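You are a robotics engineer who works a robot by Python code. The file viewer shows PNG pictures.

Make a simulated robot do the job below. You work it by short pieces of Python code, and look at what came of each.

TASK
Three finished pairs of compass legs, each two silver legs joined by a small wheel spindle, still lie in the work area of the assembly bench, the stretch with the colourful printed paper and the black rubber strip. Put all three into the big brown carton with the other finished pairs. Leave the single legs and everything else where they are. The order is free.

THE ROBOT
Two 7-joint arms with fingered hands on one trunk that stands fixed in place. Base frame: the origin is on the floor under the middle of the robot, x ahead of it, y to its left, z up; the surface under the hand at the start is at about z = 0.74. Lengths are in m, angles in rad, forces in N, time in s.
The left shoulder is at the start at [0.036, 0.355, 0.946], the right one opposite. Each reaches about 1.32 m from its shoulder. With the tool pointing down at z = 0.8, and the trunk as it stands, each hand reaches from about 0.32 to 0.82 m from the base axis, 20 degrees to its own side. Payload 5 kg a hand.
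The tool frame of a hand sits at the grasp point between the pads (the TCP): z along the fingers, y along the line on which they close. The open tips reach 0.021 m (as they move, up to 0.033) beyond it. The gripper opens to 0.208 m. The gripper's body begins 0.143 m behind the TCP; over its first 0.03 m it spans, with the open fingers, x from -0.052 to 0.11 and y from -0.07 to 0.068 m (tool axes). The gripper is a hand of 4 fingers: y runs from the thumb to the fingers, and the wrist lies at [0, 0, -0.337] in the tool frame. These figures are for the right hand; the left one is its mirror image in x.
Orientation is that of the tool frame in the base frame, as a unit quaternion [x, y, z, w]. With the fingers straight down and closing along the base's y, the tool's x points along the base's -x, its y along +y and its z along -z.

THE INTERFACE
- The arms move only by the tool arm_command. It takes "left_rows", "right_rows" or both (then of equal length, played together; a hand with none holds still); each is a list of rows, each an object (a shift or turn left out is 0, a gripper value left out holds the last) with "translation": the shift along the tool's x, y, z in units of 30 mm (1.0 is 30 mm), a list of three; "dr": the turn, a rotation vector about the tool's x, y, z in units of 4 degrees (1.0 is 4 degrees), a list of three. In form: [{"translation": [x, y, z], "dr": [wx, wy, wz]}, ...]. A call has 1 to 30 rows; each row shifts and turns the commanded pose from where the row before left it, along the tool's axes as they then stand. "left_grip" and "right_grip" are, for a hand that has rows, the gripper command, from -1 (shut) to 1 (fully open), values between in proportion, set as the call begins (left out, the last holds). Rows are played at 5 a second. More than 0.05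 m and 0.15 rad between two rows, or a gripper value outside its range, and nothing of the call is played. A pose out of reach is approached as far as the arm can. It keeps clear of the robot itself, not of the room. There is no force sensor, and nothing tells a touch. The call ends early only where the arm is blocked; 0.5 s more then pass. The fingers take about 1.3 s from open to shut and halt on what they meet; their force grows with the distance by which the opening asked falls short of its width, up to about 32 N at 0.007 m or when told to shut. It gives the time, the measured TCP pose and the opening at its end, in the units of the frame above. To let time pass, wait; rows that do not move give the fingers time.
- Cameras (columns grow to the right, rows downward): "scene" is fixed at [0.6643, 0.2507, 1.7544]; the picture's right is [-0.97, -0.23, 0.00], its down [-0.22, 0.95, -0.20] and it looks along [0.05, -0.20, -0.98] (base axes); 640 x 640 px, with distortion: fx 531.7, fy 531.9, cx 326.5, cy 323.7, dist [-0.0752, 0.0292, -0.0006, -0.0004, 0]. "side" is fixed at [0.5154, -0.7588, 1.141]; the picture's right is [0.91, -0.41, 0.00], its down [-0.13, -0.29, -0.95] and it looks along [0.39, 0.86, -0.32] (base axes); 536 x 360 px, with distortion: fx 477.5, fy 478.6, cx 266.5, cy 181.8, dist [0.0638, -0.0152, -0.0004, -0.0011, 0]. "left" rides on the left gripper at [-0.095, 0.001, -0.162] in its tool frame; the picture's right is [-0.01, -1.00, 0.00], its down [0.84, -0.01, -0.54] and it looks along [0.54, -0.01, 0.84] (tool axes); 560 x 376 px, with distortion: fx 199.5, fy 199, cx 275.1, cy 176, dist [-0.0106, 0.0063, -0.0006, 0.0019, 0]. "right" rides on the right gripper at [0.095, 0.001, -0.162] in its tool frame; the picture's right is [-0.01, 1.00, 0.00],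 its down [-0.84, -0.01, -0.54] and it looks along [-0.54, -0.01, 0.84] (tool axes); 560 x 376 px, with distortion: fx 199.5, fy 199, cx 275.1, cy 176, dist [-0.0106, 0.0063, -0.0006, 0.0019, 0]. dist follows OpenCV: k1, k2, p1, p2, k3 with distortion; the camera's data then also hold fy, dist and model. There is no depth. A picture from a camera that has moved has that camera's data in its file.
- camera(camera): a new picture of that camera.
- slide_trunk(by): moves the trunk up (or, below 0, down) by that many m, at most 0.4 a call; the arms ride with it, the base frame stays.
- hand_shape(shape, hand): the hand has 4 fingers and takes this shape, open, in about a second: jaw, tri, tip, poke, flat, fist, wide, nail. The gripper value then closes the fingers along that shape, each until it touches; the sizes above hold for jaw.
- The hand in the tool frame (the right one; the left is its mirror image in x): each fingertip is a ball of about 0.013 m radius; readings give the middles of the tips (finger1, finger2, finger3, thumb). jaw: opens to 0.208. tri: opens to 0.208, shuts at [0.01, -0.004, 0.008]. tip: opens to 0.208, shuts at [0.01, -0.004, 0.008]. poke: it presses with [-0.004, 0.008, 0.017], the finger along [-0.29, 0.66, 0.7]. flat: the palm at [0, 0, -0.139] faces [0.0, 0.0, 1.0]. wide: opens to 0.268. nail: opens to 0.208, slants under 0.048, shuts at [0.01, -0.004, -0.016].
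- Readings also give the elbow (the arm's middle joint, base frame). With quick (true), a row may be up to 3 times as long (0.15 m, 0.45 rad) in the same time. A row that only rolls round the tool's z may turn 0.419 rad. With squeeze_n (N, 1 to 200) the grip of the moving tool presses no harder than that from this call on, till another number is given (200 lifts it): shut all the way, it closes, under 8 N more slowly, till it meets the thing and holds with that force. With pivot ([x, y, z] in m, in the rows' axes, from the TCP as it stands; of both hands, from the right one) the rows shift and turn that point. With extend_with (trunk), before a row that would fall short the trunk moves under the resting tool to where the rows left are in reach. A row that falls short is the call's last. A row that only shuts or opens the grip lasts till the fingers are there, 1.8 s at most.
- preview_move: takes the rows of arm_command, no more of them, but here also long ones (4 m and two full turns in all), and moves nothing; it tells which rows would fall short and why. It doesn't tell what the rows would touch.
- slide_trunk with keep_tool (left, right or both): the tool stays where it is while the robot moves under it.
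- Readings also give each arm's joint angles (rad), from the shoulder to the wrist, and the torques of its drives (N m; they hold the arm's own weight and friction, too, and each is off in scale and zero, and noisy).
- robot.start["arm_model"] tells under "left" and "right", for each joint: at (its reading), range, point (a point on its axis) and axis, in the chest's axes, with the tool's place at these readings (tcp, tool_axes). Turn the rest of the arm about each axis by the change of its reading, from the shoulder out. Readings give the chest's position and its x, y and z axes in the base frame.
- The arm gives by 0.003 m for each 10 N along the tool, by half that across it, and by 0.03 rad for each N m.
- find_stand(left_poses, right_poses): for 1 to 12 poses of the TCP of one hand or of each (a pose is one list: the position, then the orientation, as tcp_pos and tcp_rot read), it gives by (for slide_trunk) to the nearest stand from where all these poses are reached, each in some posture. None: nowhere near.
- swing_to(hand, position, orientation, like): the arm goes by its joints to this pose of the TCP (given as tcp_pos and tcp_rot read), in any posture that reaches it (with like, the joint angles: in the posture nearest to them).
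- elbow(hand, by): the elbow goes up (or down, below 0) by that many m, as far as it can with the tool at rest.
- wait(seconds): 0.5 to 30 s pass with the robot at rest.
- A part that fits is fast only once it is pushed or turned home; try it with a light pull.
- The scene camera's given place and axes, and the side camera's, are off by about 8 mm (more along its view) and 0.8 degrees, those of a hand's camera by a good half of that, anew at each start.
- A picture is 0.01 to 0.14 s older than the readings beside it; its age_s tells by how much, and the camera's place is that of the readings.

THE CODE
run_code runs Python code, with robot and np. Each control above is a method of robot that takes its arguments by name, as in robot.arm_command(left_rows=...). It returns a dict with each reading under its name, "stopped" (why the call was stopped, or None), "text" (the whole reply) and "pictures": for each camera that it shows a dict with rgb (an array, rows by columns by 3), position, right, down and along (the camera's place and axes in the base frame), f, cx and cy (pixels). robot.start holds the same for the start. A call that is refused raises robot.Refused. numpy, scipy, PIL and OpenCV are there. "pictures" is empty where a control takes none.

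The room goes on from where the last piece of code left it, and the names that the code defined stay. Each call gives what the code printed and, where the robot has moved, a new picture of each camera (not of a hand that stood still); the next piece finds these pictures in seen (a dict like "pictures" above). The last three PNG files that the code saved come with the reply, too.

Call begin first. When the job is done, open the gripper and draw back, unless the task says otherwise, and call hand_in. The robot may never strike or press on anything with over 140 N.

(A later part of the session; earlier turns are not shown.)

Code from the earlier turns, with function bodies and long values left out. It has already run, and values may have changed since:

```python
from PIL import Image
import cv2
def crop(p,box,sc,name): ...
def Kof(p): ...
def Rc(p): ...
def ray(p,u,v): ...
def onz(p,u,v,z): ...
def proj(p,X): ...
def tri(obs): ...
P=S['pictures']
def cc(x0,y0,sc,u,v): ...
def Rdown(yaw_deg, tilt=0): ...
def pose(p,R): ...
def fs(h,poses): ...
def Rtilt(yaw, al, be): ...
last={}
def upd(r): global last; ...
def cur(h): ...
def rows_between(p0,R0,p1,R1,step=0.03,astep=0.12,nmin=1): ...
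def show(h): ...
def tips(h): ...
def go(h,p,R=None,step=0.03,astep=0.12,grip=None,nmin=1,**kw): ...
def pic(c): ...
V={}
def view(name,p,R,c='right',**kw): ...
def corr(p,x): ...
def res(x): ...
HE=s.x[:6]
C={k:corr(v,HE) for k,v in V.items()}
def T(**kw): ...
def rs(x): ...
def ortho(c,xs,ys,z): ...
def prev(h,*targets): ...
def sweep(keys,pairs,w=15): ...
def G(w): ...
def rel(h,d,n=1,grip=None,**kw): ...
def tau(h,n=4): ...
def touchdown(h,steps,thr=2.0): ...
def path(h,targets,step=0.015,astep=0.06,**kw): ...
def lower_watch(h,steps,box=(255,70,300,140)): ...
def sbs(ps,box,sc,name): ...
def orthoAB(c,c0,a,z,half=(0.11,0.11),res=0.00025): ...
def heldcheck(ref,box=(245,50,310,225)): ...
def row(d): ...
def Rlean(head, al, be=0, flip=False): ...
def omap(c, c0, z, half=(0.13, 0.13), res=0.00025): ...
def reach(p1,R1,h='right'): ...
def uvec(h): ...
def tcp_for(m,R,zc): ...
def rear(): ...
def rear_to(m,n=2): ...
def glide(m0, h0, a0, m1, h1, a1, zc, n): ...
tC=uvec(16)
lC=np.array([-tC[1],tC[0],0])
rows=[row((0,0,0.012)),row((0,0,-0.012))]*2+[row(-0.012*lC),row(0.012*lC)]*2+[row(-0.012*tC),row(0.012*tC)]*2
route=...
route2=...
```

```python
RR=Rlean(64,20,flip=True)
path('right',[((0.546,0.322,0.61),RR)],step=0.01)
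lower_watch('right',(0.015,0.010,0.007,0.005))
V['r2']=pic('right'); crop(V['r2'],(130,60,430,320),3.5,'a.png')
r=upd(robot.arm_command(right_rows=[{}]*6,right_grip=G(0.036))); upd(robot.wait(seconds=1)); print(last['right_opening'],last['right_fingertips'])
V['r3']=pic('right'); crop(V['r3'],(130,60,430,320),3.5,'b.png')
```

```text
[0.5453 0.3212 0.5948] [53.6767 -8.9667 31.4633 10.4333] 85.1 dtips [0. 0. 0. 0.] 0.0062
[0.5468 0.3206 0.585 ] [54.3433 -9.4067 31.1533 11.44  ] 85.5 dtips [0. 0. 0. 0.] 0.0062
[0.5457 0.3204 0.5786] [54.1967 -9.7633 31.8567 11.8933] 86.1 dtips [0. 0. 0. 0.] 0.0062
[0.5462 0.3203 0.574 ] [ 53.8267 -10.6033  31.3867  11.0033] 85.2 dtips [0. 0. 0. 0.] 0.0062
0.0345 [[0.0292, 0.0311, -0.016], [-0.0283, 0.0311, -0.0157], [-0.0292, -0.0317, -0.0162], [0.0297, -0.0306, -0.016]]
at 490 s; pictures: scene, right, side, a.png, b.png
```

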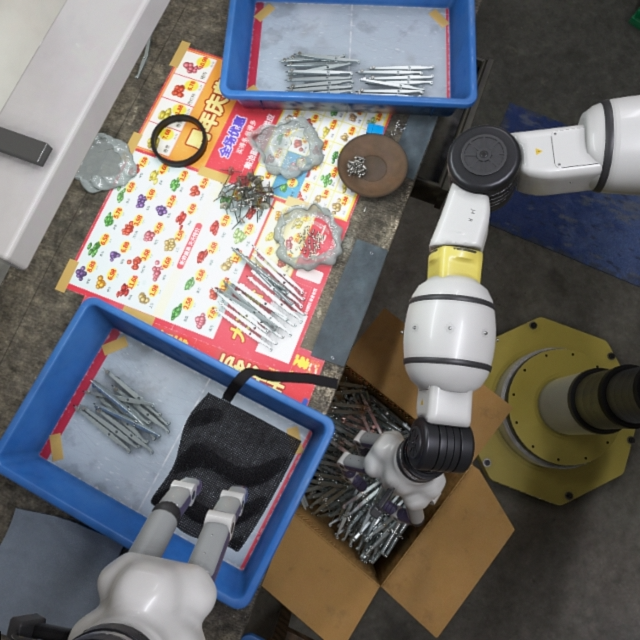

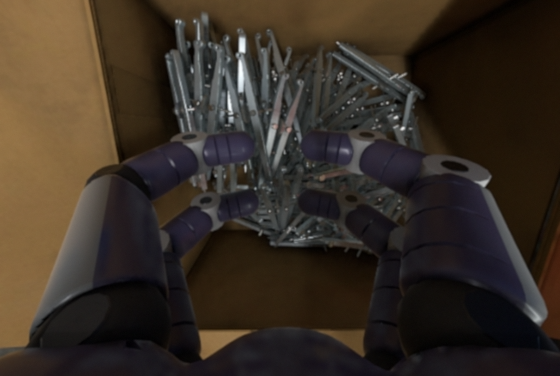

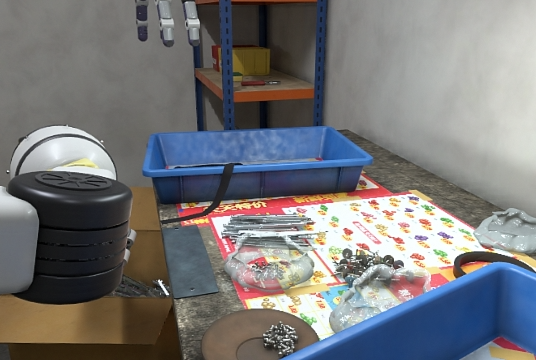

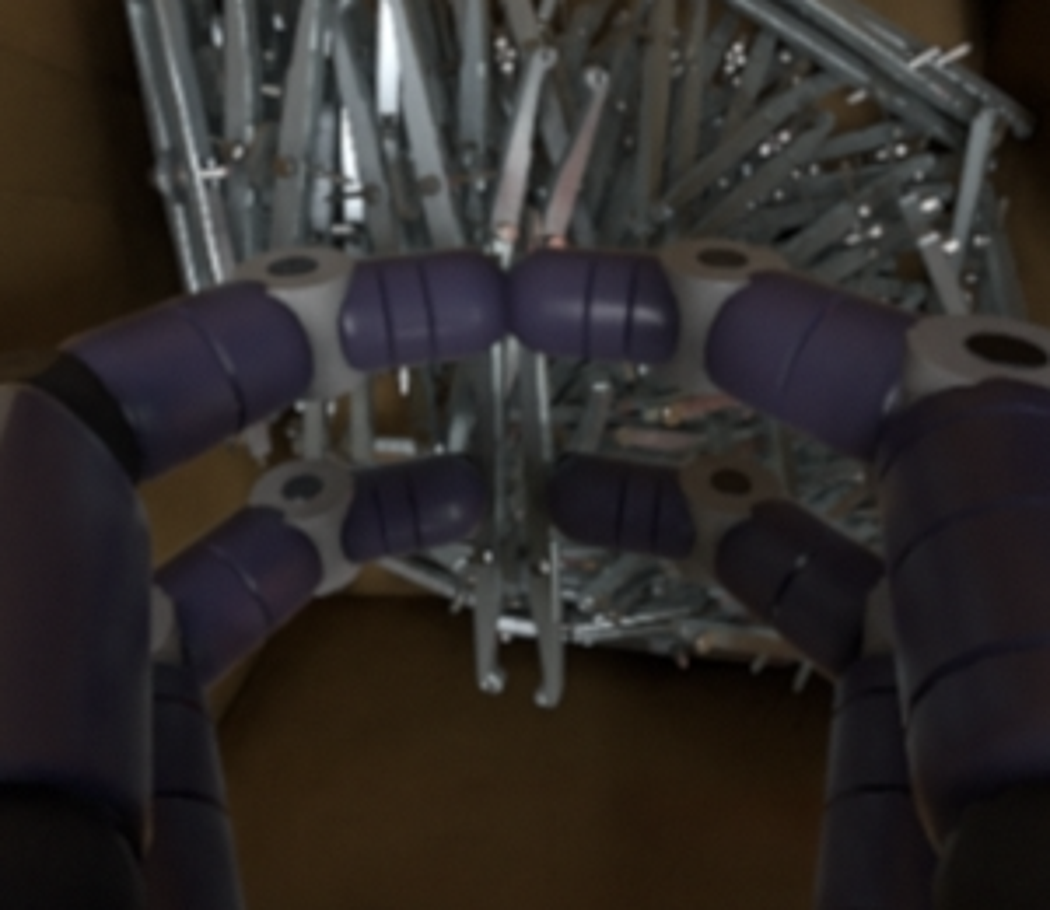

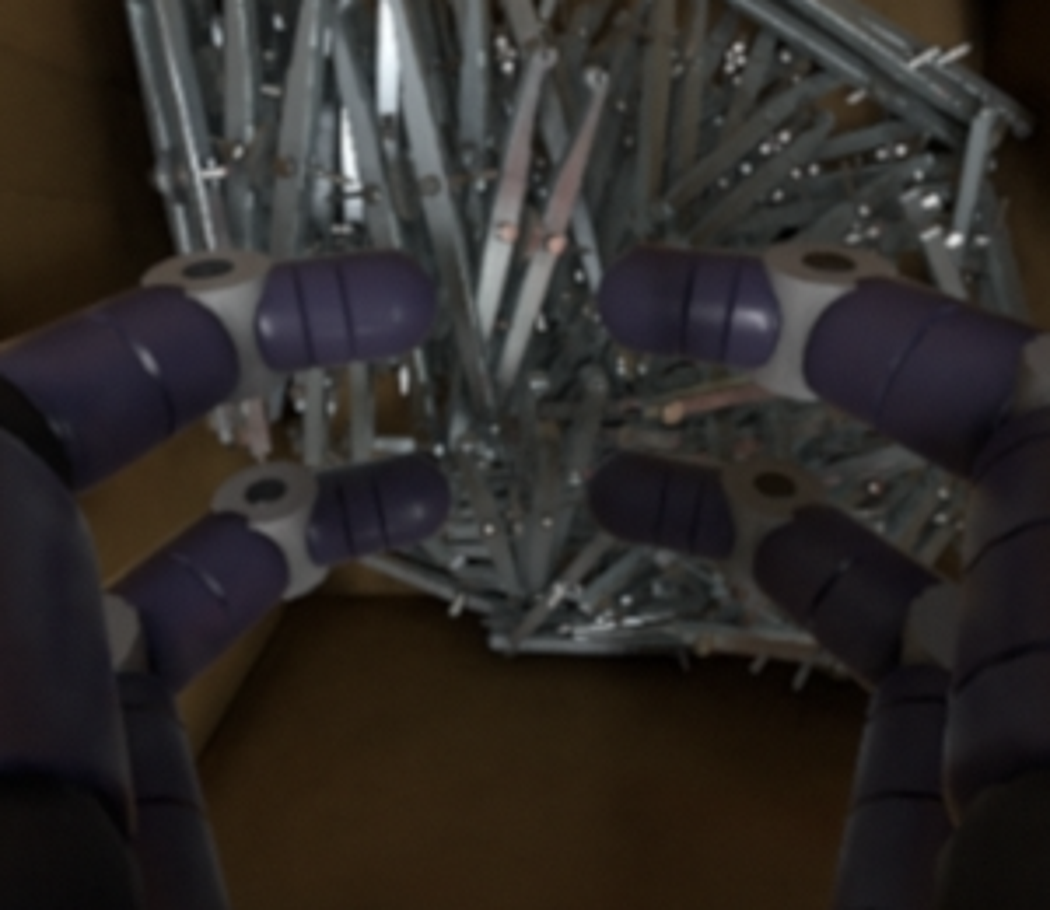

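```python
rel('right',(0,0,0.03),5)
path('right',[((0.535,0.32,0.68),RR),((0.52,0.26,0.70),Rlean(64,0,flip=True))],step=0.015); upd(robot.wait(seconds=0.5))
V['s1']=pic('right'); crop(V['s1'],(150,20,400,240),4,'c.png')
path('right',[((0.50,0.24,0.86),Rdown(-26)),((0.50,0.24,0.86),Rdown(64)),((0.52,0.26,0.86),Rdown(154)),((0.53,0.272,0.66),Rdown(154))],step=0.025,astep=0.12); upd(robot.wait(seconds=1)); show('right')
V['s2']=pic('right')
crop(V['m6'],(140,20,380,220),4.5,'a.png'); crop(V['s2'],(140,20,380,220),4.5,'b.png')
```

```text
right t 505.4 p [0.5287 0.2713 0.6607] z [-0.003  -0.0066 -1.    ] y [-0.8977  0.4407 -0.0002] open 0.0347 stopped None
   q [1.539, -0.243, -1.606, 1.361, 1.529, -1.545, -1.08] elbow [0.5083, -0.1944, 1.0106] tau [54.15, -3.68, 29.12, 6.16, 0.47, 0.09, 0.28]
at 505 s; pictures: scene, right, side, c.png, a.png, b.png
```

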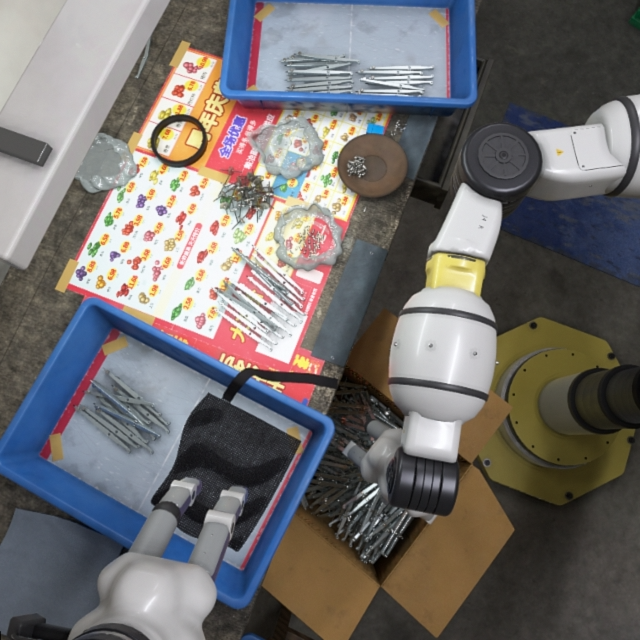

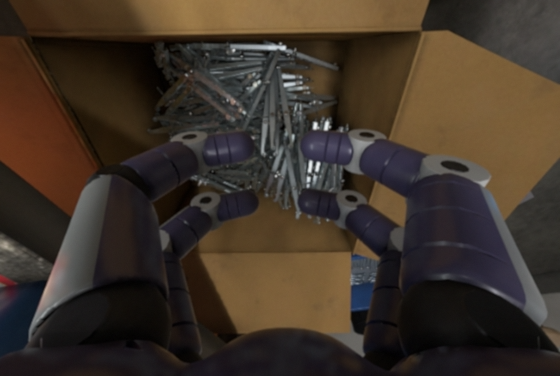

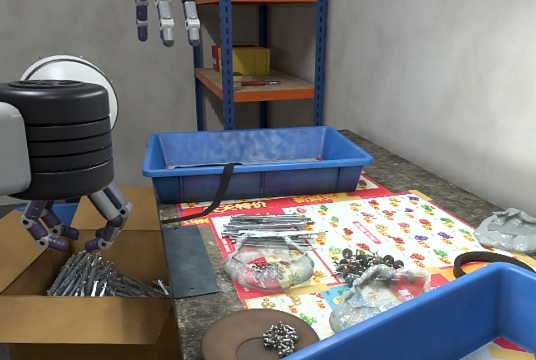

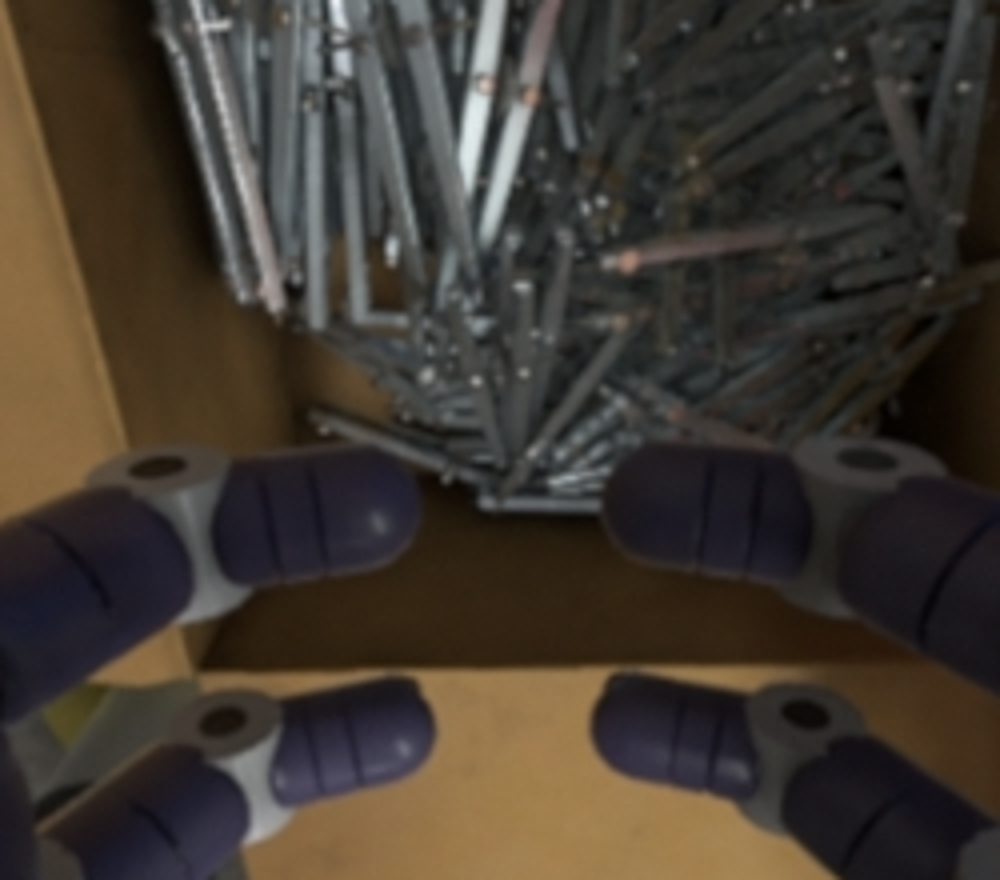

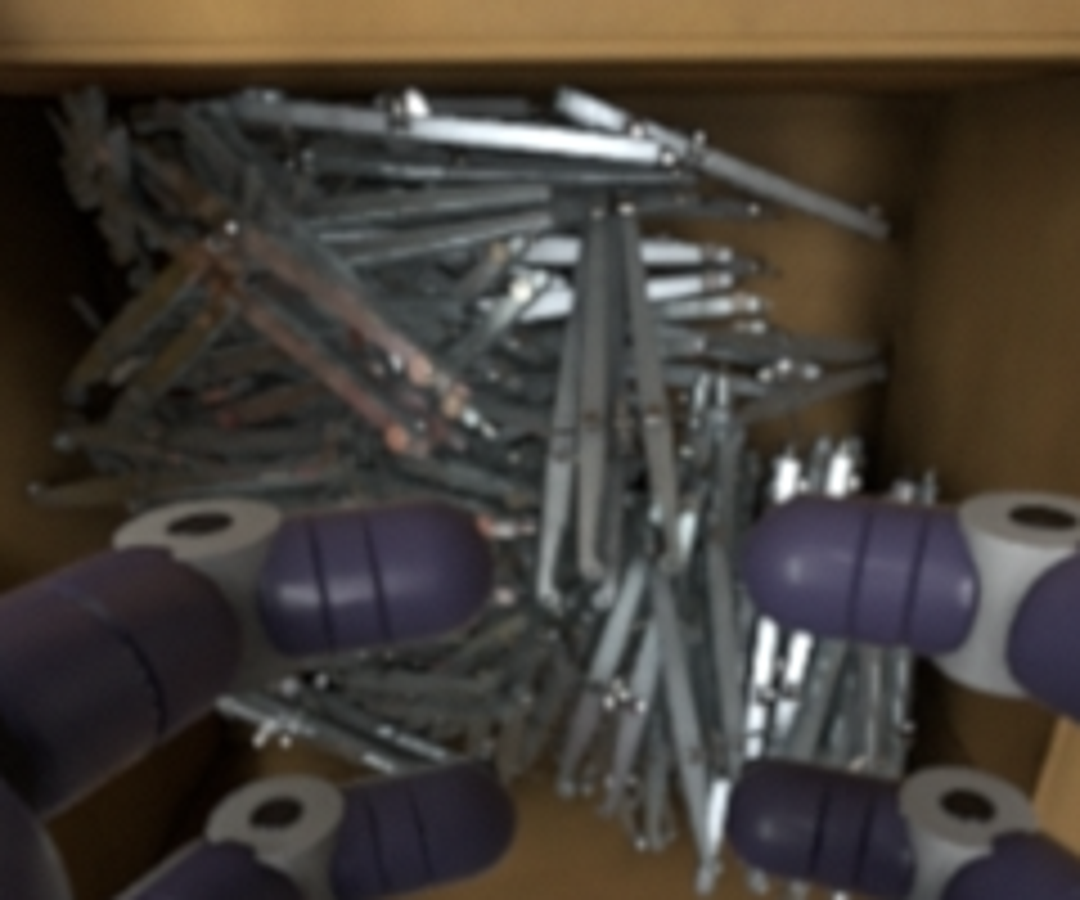

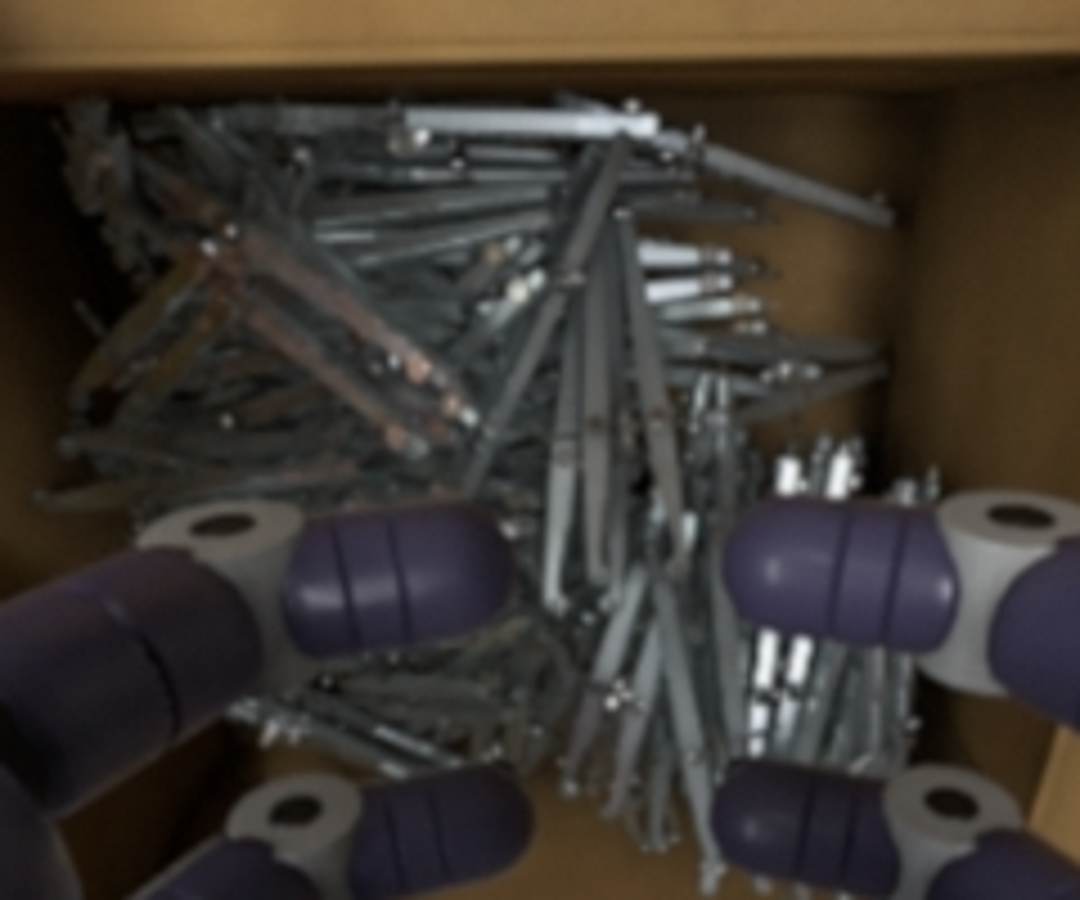

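```python
path('right',[((0.53,0.272,0.86),Rdown(154)),((0.55,0.10,0.95),Rdown(130)),((0.66,-0.25,1.03),Rdown(93))],step=0.03,astep=0.1)
r=upd(robot.hand_shape(shape='jaw',hand='right'))
r=upd(robot.arm_command(right_rows=[{}]*4,right_grip=1,squeeze_n=200)); upd(robot.wait(seconds=3)); show('right')
E=pic('scene'); E2=pic('side')
a=Image.fromarray(np.hstack([P['scene']['rgb'][90:400,60:420],E['rgb'][90:400,60:420]])); a.resize((a.width*2,a.height*2),Image.BICUBIC).save('a.png')
d=np.abs(cv2.GaussianBlur(P['scene']['rgb'],(3,3),0).astype(int)-cv2.GaussianBlur(E['rgb'],(3,3),0).astype(int)).max(2)
Image.fromarray(np.clip(d*3,0,255).astype(np.uint8)).resize((960,960)).save('b.png')
sbs([P['side'],E2],(0,170,536,360),2.2,'c.png')
```

```text
right t 516.5 p [ 0.6621 -0.2502  1.0279] z [ 0.0018  0.0061 -1.    ] y [-0.058   0.9983  0.0059] open 0.2069 stopped None
   q [2.025, 0.641, -1.531, 1.653, 1.957, -1.829, -0.557] elbow [0.4162, -0.6305, 1.2296] tau [55.77, -5.5, 28.65, -4.08, 0.51, 0.29, 0.22]
at 517 s; pictures: scene, right, side, a.png, b.png, c.png
```

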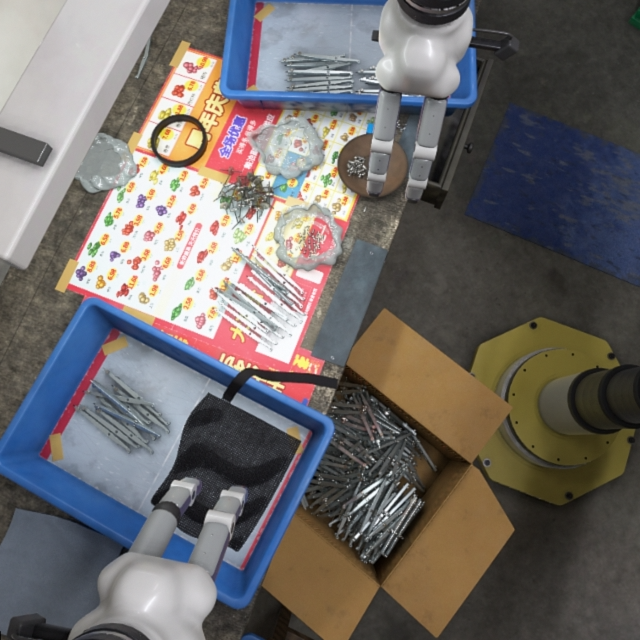

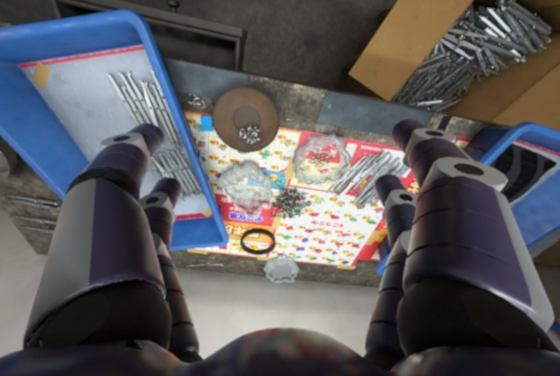

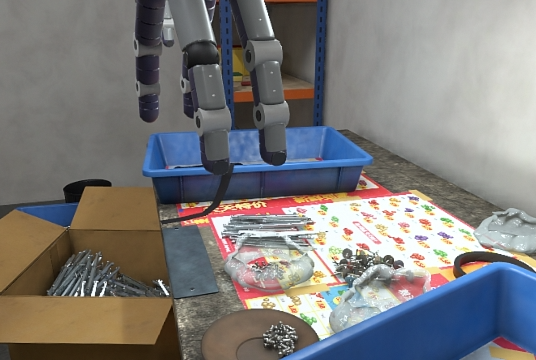

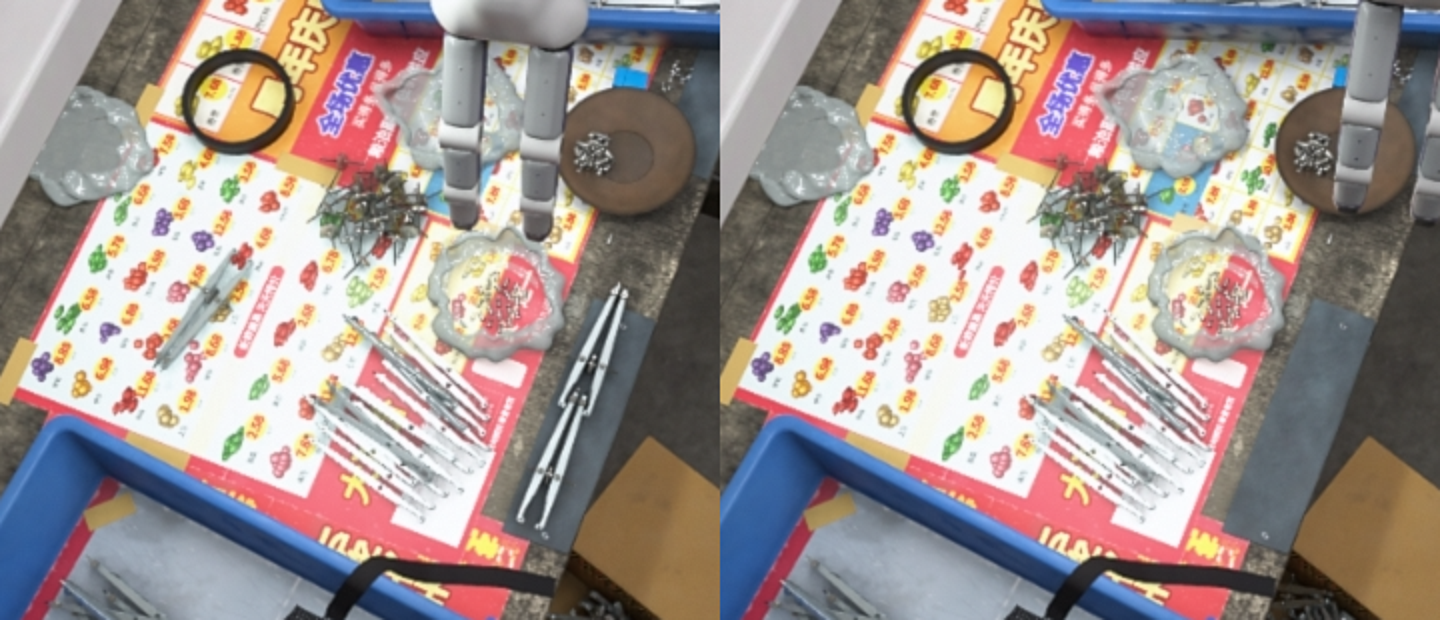

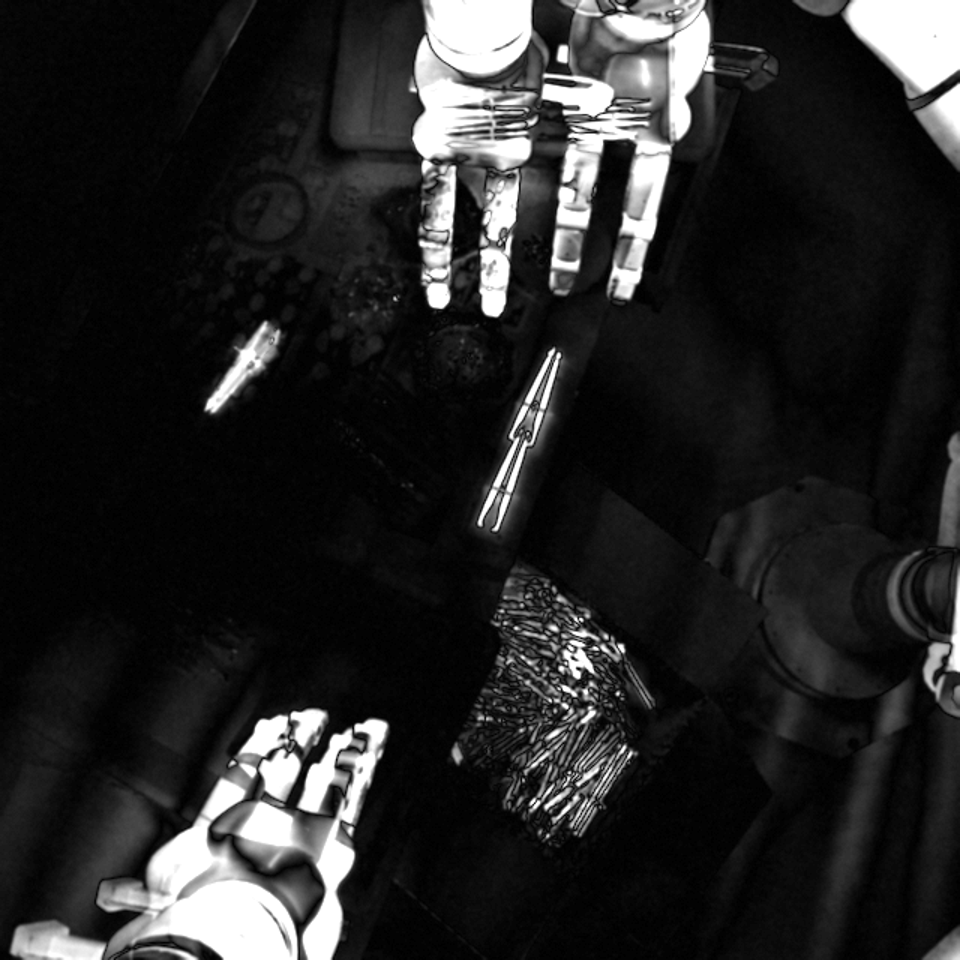

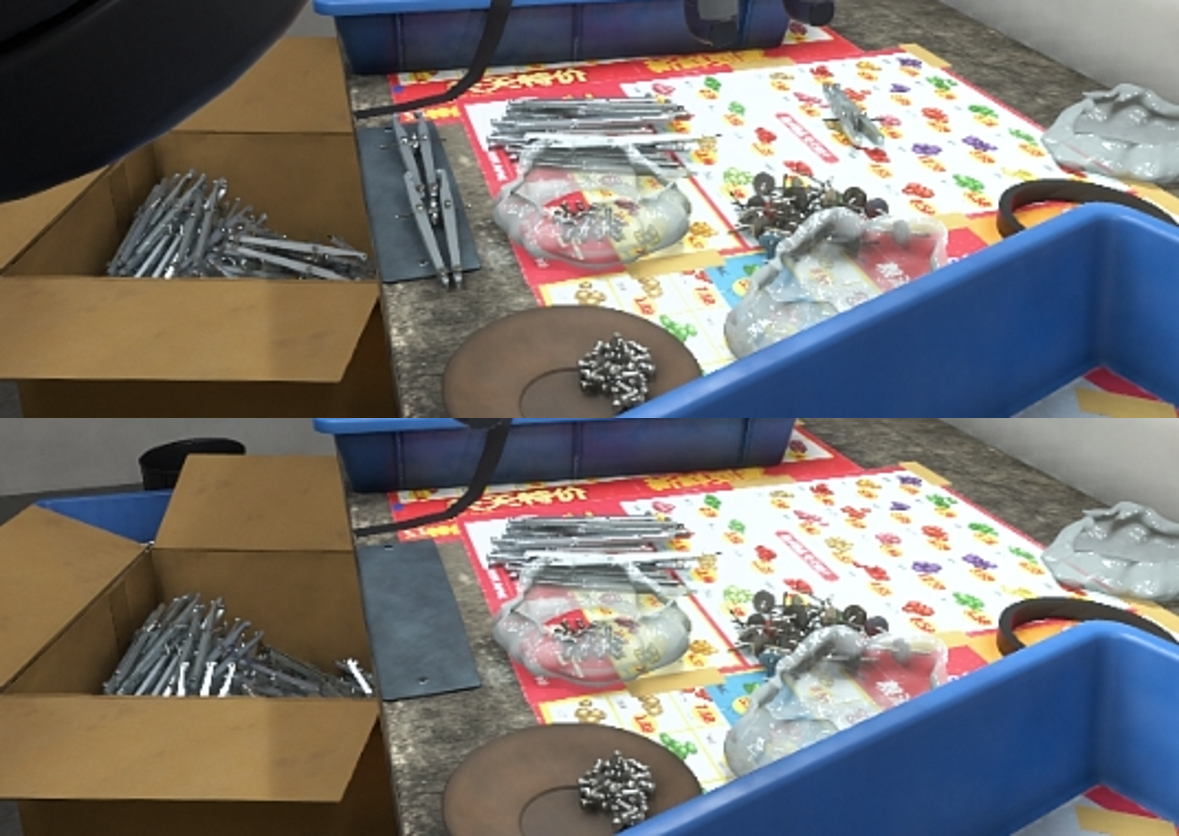

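Request:
hand_in()

```text
Handed in.
```

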